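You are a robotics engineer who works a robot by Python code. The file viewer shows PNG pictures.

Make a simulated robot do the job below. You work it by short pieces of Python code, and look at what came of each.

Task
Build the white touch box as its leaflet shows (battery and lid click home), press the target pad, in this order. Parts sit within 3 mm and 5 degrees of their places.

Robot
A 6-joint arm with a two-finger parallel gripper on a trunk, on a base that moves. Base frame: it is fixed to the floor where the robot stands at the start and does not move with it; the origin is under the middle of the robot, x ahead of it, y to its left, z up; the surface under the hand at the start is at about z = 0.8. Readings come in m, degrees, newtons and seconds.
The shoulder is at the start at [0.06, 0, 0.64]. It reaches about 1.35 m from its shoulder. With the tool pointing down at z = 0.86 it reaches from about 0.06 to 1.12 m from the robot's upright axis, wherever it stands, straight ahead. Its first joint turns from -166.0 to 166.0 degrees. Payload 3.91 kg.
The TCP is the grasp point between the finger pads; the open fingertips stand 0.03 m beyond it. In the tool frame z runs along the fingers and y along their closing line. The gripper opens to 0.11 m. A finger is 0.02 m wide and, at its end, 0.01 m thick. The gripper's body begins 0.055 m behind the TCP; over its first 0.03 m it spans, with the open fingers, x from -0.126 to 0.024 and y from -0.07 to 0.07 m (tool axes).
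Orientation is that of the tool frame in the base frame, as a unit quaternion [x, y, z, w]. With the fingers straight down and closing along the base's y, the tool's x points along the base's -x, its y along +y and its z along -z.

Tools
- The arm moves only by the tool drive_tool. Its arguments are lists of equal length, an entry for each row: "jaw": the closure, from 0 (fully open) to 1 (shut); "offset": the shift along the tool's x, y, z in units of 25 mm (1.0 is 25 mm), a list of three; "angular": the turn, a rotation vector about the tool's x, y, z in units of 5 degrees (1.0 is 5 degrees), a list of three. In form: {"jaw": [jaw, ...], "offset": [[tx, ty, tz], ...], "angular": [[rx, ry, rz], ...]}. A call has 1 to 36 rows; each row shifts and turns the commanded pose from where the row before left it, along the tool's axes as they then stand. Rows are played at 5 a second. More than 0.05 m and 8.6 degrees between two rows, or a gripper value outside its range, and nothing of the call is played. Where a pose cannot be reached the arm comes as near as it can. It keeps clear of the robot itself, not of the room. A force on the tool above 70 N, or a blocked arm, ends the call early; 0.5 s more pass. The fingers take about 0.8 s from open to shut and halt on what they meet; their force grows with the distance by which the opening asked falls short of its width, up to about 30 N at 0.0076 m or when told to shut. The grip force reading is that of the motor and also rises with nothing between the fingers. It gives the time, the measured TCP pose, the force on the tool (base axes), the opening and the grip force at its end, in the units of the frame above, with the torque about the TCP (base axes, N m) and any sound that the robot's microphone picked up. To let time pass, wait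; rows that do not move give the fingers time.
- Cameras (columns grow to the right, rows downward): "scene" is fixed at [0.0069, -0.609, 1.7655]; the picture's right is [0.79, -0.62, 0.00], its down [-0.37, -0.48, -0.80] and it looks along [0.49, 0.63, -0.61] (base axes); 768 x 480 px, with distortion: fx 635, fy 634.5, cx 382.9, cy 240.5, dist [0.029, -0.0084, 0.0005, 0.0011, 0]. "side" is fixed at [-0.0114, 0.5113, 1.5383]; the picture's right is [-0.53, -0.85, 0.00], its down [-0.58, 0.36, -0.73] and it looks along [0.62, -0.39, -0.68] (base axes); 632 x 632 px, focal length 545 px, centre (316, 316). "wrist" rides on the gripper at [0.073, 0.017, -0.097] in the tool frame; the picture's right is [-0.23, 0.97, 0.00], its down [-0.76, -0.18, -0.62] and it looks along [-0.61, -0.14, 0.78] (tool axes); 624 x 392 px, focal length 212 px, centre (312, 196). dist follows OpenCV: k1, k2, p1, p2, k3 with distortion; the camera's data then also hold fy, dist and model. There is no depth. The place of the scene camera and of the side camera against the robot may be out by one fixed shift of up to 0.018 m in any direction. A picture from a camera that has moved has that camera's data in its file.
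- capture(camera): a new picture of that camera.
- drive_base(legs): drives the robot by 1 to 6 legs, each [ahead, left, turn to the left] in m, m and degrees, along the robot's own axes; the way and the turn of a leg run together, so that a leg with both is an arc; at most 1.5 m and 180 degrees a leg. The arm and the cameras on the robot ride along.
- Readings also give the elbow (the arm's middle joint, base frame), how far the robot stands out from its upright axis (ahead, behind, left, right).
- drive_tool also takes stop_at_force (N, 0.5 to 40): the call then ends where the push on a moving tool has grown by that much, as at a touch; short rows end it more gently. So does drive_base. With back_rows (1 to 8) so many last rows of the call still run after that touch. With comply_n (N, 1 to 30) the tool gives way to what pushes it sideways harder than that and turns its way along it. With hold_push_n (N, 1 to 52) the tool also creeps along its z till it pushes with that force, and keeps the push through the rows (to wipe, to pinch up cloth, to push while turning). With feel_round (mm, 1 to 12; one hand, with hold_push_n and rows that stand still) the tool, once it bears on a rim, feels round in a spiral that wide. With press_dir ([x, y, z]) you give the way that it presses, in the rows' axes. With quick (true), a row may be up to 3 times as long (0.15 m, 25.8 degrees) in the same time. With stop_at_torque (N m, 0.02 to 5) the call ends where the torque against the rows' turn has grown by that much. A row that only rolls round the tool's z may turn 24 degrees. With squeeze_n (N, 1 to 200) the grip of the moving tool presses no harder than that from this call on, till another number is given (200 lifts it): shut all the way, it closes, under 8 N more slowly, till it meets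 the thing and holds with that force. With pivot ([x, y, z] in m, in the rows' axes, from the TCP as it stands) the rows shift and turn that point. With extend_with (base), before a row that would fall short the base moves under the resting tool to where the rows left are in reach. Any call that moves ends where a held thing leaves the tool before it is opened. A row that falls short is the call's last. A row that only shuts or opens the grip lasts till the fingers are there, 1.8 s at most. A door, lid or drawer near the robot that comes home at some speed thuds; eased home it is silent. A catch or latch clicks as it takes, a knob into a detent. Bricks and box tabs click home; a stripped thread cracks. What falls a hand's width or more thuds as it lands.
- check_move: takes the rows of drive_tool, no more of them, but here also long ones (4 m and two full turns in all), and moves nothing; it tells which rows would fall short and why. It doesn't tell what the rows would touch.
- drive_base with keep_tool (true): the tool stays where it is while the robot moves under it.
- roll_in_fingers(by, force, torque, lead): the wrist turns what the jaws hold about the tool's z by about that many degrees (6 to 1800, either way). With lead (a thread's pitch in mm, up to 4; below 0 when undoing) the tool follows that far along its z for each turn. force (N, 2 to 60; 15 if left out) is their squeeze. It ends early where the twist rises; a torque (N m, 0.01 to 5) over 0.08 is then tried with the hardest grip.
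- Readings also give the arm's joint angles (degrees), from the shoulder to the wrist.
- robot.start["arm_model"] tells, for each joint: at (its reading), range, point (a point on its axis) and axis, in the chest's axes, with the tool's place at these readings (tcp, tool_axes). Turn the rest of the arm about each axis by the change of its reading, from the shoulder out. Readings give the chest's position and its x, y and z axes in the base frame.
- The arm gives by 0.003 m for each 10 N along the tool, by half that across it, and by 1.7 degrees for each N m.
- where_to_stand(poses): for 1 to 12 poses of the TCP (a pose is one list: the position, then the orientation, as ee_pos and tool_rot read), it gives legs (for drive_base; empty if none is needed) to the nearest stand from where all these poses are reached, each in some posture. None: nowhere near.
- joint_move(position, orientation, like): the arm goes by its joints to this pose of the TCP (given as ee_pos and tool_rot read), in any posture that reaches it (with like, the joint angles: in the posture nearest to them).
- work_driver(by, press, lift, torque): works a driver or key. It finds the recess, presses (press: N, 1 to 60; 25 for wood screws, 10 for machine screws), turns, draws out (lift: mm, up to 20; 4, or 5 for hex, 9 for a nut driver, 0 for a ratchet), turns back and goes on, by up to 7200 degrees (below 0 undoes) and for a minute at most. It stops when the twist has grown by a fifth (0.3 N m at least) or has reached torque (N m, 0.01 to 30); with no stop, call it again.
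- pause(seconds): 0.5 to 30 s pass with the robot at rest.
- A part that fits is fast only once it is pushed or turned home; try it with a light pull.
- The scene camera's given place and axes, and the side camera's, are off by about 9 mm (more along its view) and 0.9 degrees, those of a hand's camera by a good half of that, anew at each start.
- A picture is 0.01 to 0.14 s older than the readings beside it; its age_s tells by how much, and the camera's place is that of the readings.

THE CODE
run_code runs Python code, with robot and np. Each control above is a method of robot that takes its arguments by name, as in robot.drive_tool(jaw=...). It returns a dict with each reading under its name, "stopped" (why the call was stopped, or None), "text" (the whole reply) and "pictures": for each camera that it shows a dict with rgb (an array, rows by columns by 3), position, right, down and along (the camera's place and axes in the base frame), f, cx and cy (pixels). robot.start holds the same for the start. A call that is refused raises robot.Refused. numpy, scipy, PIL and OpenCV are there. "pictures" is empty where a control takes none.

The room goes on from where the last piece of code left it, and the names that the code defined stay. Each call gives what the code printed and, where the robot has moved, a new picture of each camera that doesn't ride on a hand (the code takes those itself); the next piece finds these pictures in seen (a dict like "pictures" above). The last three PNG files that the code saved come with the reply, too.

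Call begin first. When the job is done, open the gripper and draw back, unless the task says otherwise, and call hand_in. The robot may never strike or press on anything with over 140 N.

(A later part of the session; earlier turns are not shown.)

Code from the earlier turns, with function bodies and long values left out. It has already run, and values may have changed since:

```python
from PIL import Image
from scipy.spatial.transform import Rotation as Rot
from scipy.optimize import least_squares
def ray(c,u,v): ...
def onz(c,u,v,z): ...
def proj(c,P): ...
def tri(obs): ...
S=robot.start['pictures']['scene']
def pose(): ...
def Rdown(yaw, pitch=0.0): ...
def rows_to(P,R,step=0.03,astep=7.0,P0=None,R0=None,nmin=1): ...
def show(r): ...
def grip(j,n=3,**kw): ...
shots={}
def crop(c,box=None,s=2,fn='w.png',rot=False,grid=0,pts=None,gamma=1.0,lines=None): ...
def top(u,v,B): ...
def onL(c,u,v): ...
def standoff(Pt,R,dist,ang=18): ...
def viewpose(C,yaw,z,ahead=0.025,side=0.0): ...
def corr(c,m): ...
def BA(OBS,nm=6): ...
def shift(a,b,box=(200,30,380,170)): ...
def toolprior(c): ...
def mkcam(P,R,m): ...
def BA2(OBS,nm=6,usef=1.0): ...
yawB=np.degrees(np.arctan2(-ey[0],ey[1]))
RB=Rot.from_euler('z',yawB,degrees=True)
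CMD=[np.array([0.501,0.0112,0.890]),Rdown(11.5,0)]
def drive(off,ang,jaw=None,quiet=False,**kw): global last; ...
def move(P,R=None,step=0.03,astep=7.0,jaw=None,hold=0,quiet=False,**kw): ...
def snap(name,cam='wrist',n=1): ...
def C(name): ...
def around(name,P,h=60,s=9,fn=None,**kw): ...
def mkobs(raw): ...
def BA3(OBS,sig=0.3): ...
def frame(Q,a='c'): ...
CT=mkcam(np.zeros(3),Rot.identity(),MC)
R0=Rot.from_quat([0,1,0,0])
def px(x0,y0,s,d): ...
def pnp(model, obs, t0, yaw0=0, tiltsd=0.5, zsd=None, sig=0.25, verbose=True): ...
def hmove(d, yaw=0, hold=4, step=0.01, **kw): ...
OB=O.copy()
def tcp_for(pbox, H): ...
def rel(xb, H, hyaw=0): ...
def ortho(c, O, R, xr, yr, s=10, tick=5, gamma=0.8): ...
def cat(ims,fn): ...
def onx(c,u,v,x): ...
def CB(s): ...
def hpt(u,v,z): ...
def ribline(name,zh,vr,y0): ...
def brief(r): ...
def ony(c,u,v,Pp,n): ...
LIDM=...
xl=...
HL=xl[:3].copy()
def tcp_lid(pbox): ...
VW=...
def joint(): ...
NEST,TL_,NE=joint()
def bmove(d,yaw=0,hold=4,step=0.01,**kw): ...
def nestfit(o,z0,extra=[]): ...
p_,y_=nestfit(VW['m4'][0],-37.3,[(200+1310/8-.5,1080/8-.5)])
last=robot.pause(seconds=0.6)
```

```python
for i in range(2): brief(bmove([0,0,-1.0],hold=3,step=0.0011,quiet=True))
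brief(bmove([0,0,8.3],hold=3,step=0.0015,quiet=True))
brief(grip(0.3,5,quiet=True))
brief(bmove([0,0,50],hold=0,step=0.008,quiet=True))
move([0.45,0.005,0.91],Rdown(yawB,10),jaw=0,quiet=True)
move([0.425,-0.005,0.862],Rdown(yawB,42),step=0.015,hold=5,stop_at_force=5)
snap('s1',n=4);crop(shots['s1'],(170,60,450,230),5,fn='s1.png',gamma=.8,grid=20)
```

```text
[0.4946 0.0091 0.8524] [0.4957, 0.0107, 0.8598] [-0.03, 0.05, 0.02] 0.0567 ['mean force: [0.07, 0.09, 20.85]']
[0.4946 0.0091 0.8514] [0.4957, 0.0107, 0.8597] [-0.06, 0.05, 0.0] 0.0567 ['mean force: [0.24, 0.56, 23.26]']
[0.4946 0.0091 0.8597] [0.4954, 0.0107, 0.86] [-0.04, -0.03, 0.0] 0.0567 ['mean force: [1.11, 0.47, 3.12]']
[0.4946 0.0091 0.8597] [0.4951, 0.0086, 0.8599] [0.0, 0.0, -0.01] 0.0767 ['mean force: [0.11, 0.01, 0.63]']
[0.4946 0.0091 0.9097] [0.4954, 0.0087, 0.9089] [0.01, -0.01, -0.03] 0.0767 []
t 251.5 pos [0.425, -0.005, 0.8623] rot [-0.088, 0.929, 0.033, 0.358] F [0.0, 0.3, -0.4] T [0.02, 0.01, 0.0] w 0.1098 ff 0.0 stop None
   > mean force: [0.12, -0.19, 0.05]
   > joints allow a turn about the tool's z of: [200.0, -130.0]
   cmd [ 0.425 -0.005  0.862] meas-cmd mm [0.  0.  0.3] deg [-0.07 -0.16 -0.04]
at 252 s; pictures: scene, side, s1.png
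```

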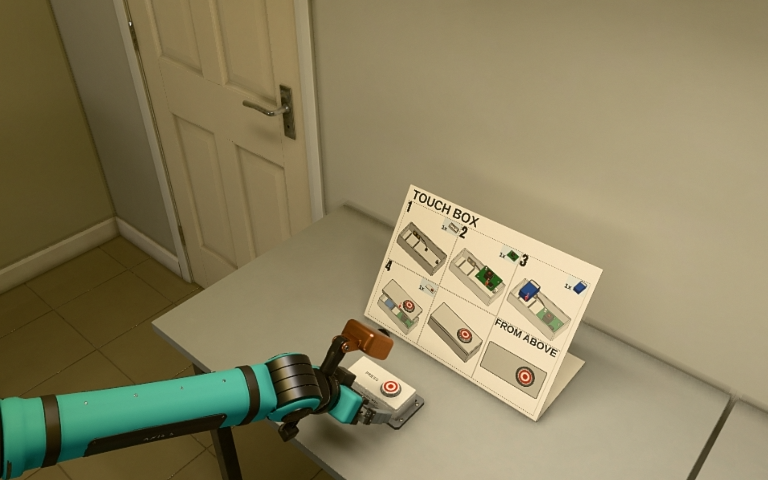

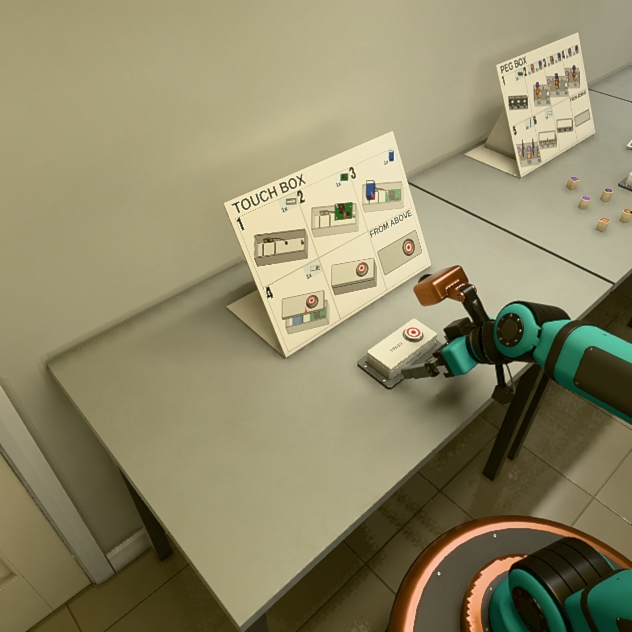

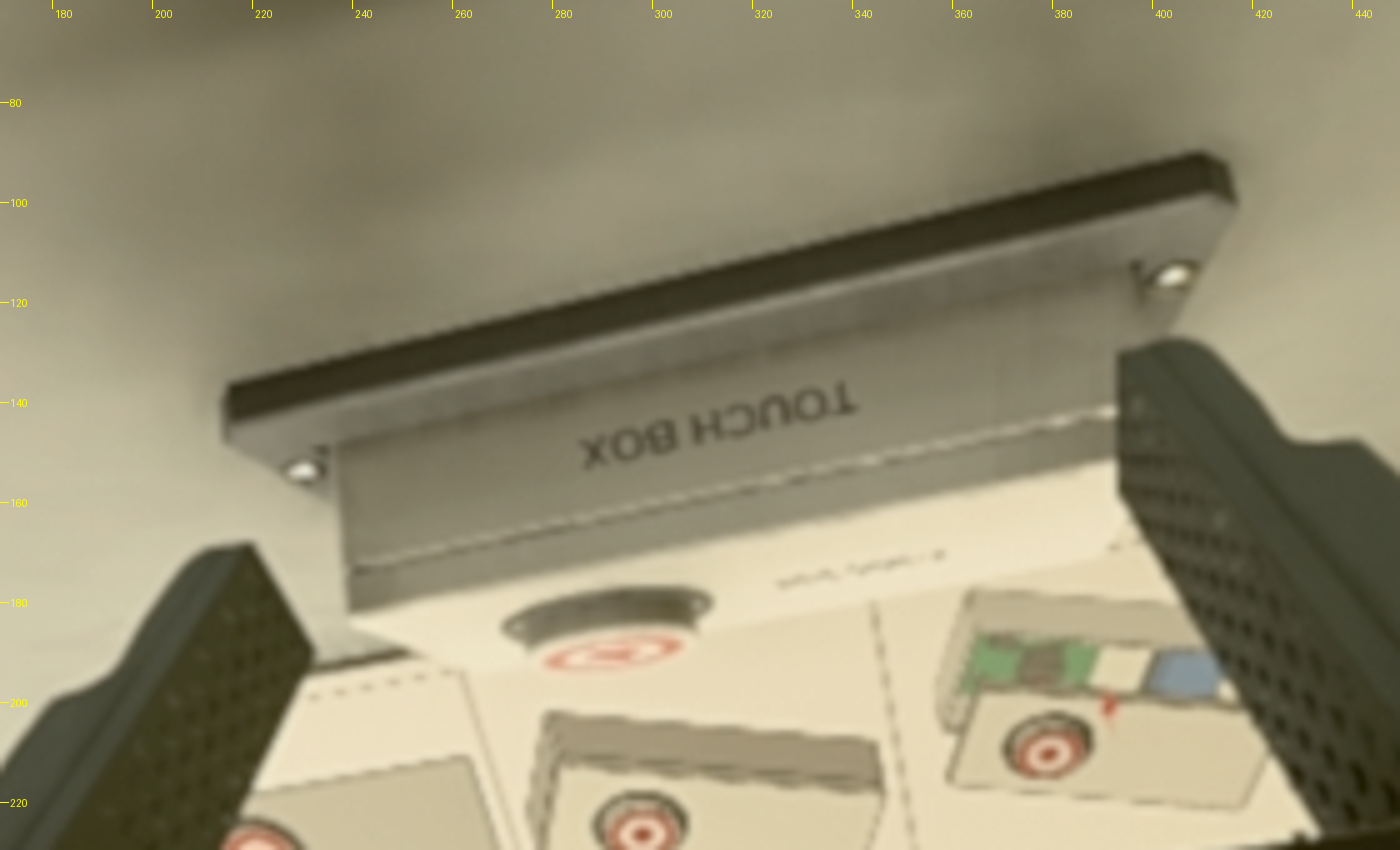

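```python
move([0.43,-0.01,0.92],Rdown(yawB,15),step=0.02,quiet=True)
PAD=OB+RB.apply([0.0005,-0.028,0.0152])
move([PAD[0],PAD[1],0.915],Rdown(yawB,0),jaw=1.0,step=0.02,hold=4,quiet=True,squeeze_n=15)
move([PAD[0],PAD[1],0.884],step=0.006,hold=4,stop_at_force=3)
snap('s2',n=4);crop(shots['s2'],(200,60,480,230),5,fn='s2.png',gamma=.8,grid=20)
```

```text
t 258.4 pos [0.5003, -0.0129, 0.8837] rot [-0.096, 0.995, -0.004, 0.001] F [-0.4, -0.1, 0.0] T [0.0, 0.02, 0.02] w 0.0 ff 20.6 stop None
   > mean force: [-0.11, 0.12, -0.31]
   > joints allow a turn about the tool's z of: [180.0, -160.0]
   cmd [ 0.5002 -0.0142  0.884 ] meas-cmd mm [ 0.1  1.3 -0.3] deg [-0.45 -0.16  0.19]
at 258 s; pictures: scene, side, s2.png
```

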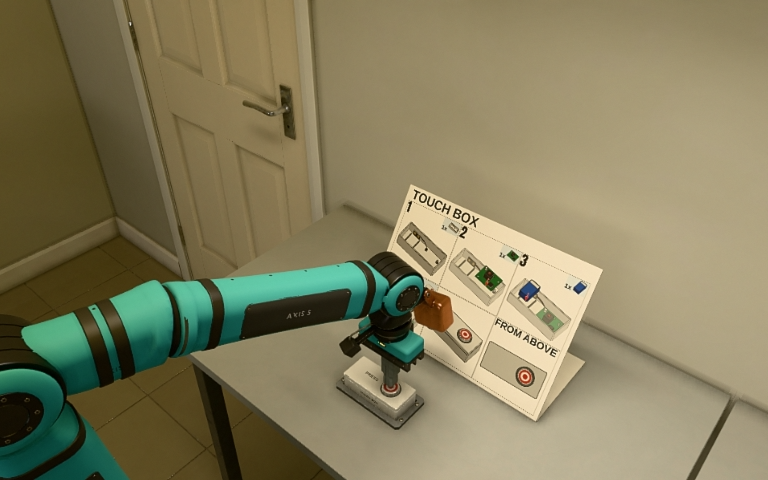

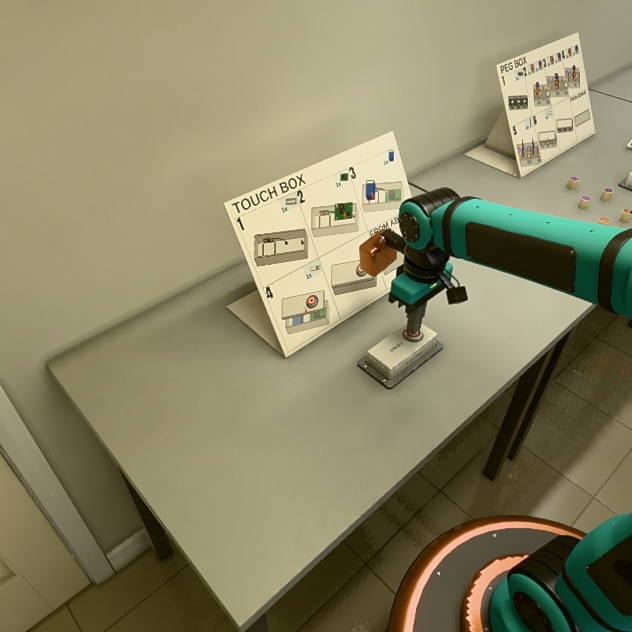

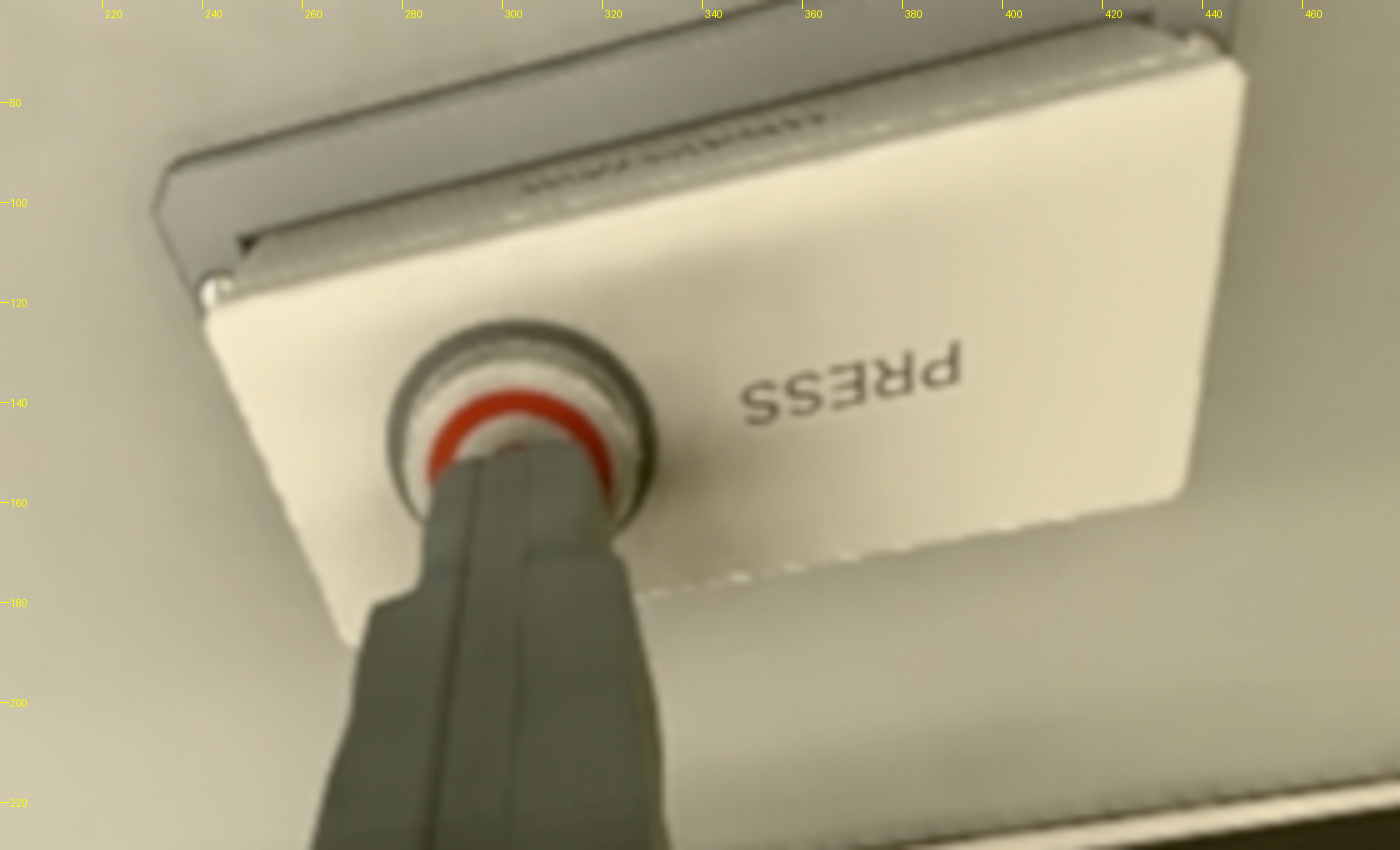

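```python
x=pnp(LIDM,px(200,60,5,dict(cNR=(208,317),cNL=(1238,66),cFL=(1182,492),cFR=(346,643),Pf=(958,342),Pt=(958,382))),[0,28,-47],tiltsd=0.3)
pp=x[:3]+Rot.from_euler('z',x[5],degrees=True).apply([0,-28,7.3]);print(pp)
hmove([pp[0],pp[1]-0.3,pp[2]+30.3+2.0],hold=3,step=0.002,stop_at_force=3)
for i in range(14):
    r=hmove([0,0,-1.0],hold=2,step=0.0011,quiet=True);brief(r)
    if r['wrist_force'][2]>12 or 'heard' in r['text']: break
snap('s3',n=2);crop(shots['s3'],(200,60,480,230),5,fn='s3.png',gamma=.8,grid=20)
```

```text
pose mm/deg [ -0.88  27.14 -47.48   0.41  -0.43  -0.35] sd [0.09 0.1  0.17 0.2  0.22 0.1 ] rms px 0.55
[ -1.0477  -0.8611 -40.1814]
t 260.2 pos [0.5001, -0.015, 0.8755] rot [-0.096, 0.995, -0.004, 0.001] F [-0.9, 0.3, 0.9] T [0.0, 0.02, 0.01] w 0.0 ff 21.0 stop None
   > mean force: [0.26, -0.16, 0.2]
   > joints allow a turn about the tool's z of: [180.0, -160.0]
   cmd [ 0.4994 -0.0156  0.8761] meas-cmd mm [ 0.7  0.6 -0.6] deg [-0.45 -0.16  0.19]
[ 0.4994 -0.0156  0.8751] [0.5001, -0.0145, 0.8733] [0.0, 0.01, -0.02] 0.0 ['mean force: [-0.23, -0.23, 0.53]']
[ 0.4994 -0.0156  0.8741] [0.5018, -0.0138, 0.8745] [0.0, 0.0, -0.04] 0.0 ['mean force: [0.58, 0.43, 1.17]']
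[ 0.4994 -0.0156  0.8731] [0.5, -0.0143, 0.8735] [0.03, 0.03, 0.01] 0.0 ['mean force: [1.68, 0.31, 1.55]']
[ 0.4994 -0.0156  0.8721] [0.4998, -0.0143, 0.8716] [-0.06, 0.03, -0.01] 0.0 ['mean force: [0.1, -0.88, 1.86]', 'heard: click']
at 263 s; pictures: scene, side, s3.png
```

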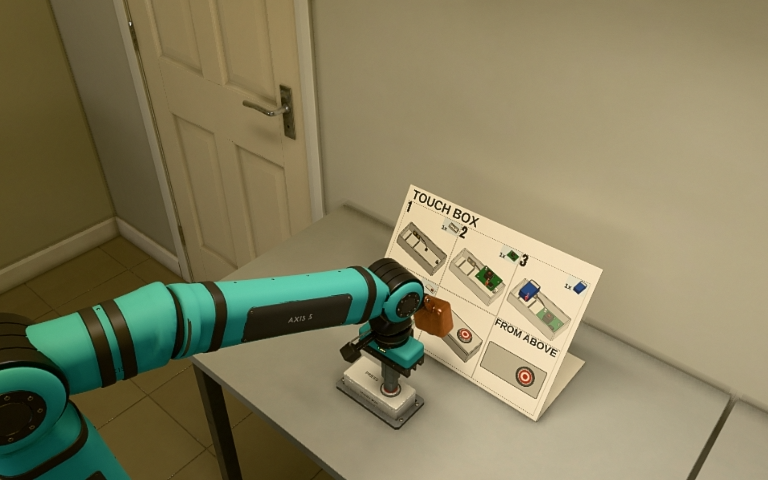

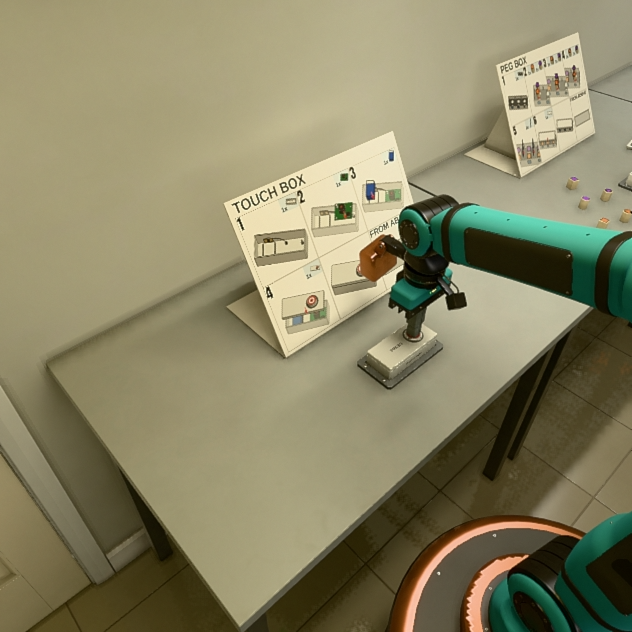

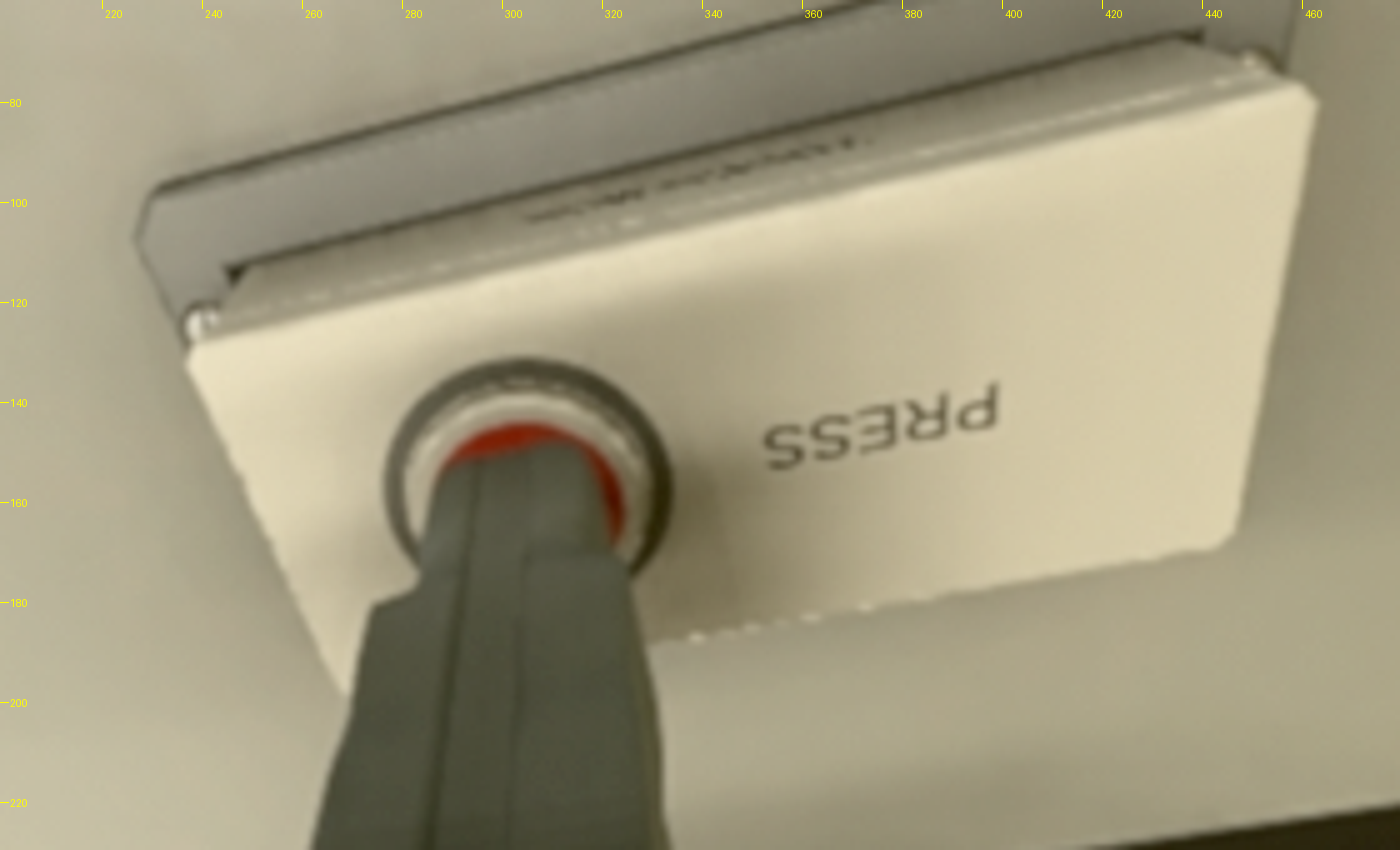

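```python
for i in range(3):
    r=hmove([0,0,-1.0],hold=2,step=0.0011,quiet=True);brief(r)
    if r['wrist_force'][2]>5: break
brief(hmove([0,0,35],hold=2,step=0.005,quiet=True))
brief(move([0.51,0.01,0.91],jaw=0.0,hold=5,quiet=True))
snap('s4',n=4);crop(shots['s4'],(180,10,440,190),5,fn='s4.png',gamma=.8)
brief(move([0.44,0.10,1.08],hold=4,quiet=True))
a=snap('f1','scene');b=snap('f2','side')
cat([Image.fromarray(a['rgb'][170:440,240:620]).resize((950,675),Image.LANCZOS),Image.fromarray(S['rgb'][170:440,240:620]).resize((950,675),Image.LANCZOS)],'fin.png')
```

```text
[ 0.4994 -0.0156  0.8711] [0.4999, -0.0143, 0.8715] [-0.05, -0.02, -0.01] 0.0 ['mean force: [-0.23, -1.4, 2.23]']
[ 0.4994 -0.0156  0.8701] [0.4997, -0.0143, 0.8715] [-0.04, -0.04, -0.01] 0.0 ['mean force: [1.58, 0.4, 4.81]']
[ 0.4994 -0.0156  0.9051] [0.4991, -0.0157, 0.9049] [0.0, 0.0, -0.03] 0.0 ['mean force: [-0.09, 0.1, 0.5]']
[0.51 0.01 0.91] [0.5113, 0.0116, 0.9102] [0.03, 0.02, -0.02] 0.1101 ['mean force: [0.35, 0.43, 0.14]']
[0.44 0.1  1.08] [0.4398, 0.0998, 1.0792] [0.01, 0.03, 0.02] 0.1101 ['mean force: [-0.21, 0.07, 0.52]']
at 270 s; pictures: scene, side, s4.png, fin.png
```

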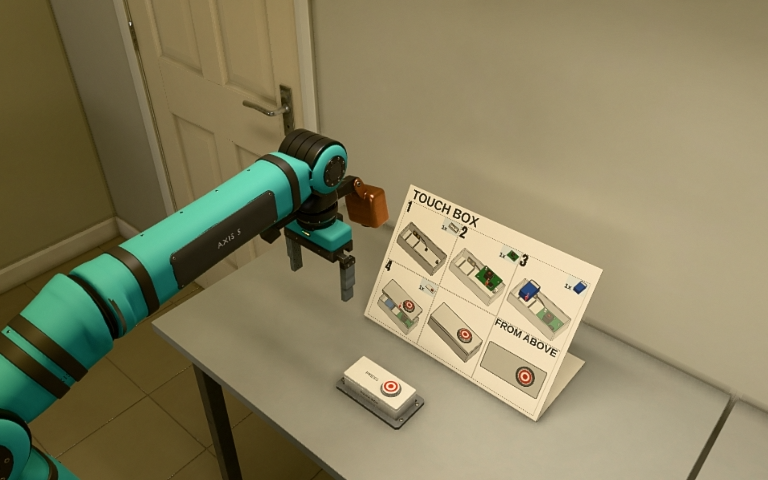

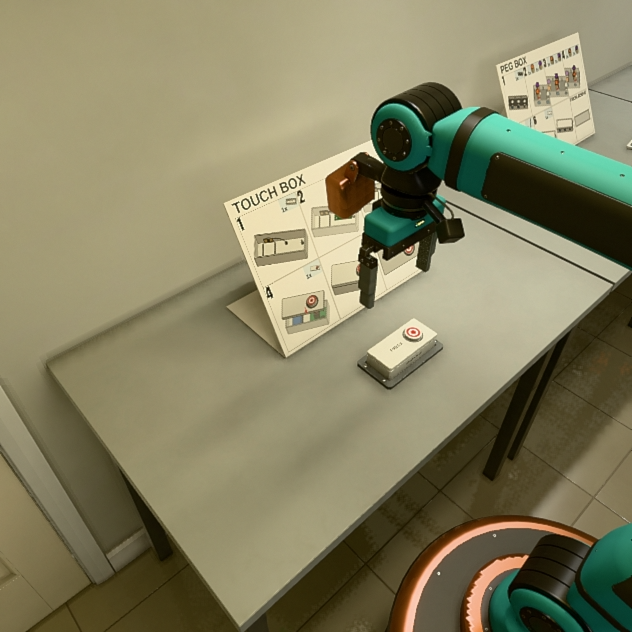

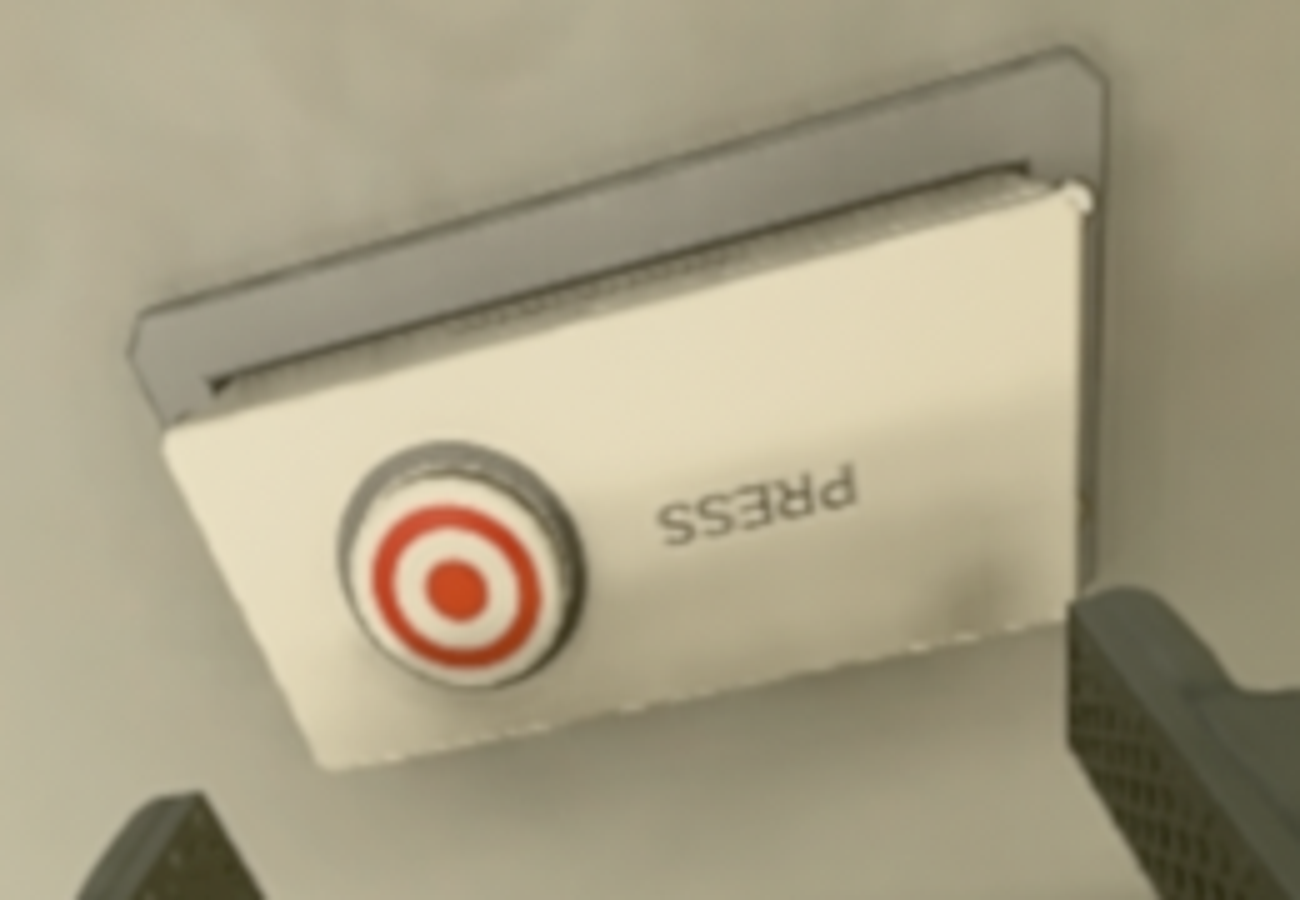

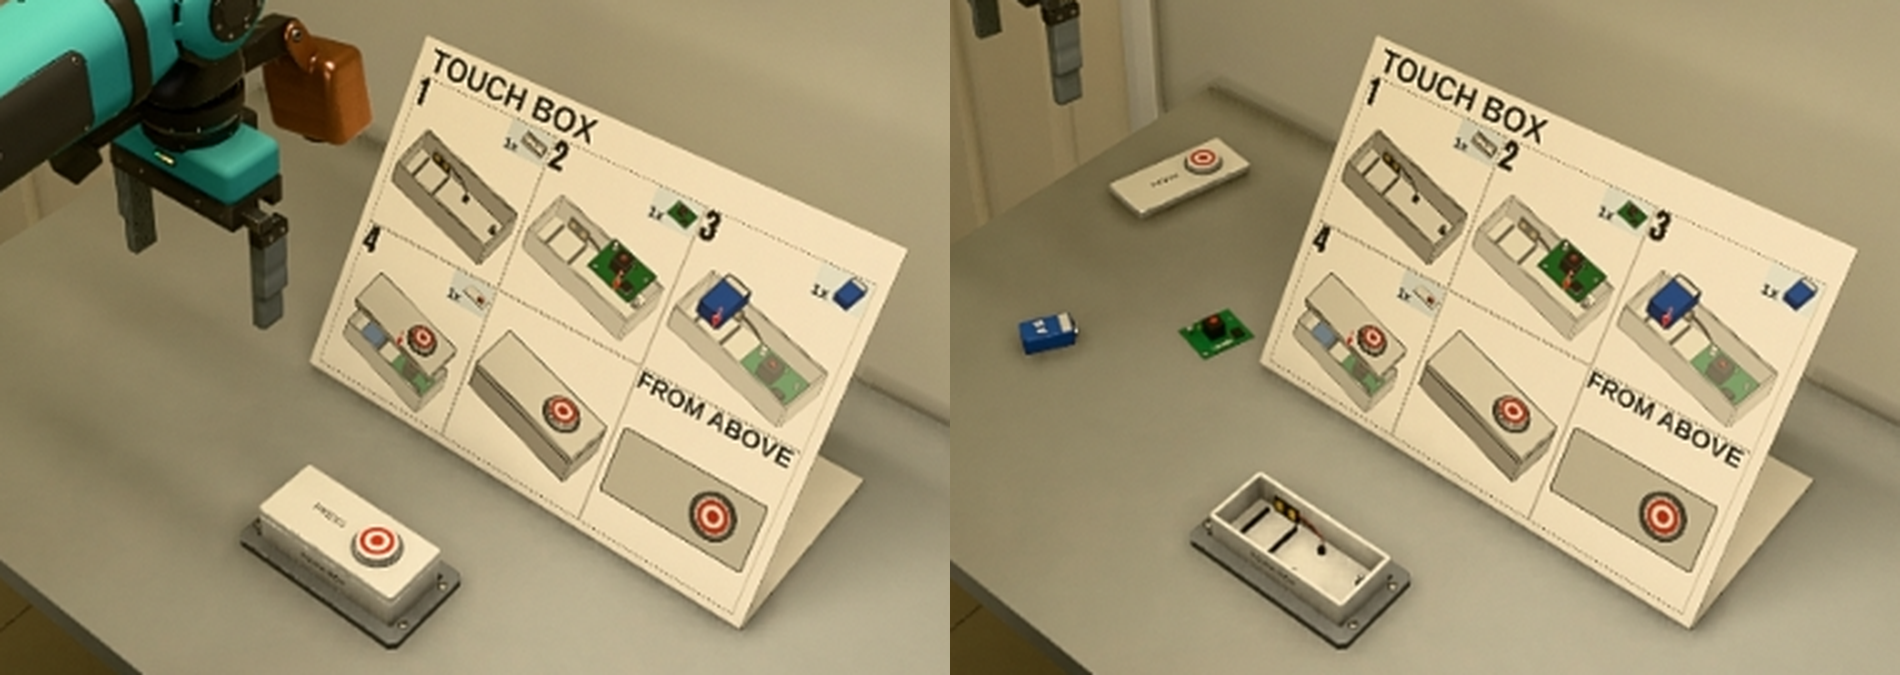

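Request:
hand_in()

```text
Handed in.
```

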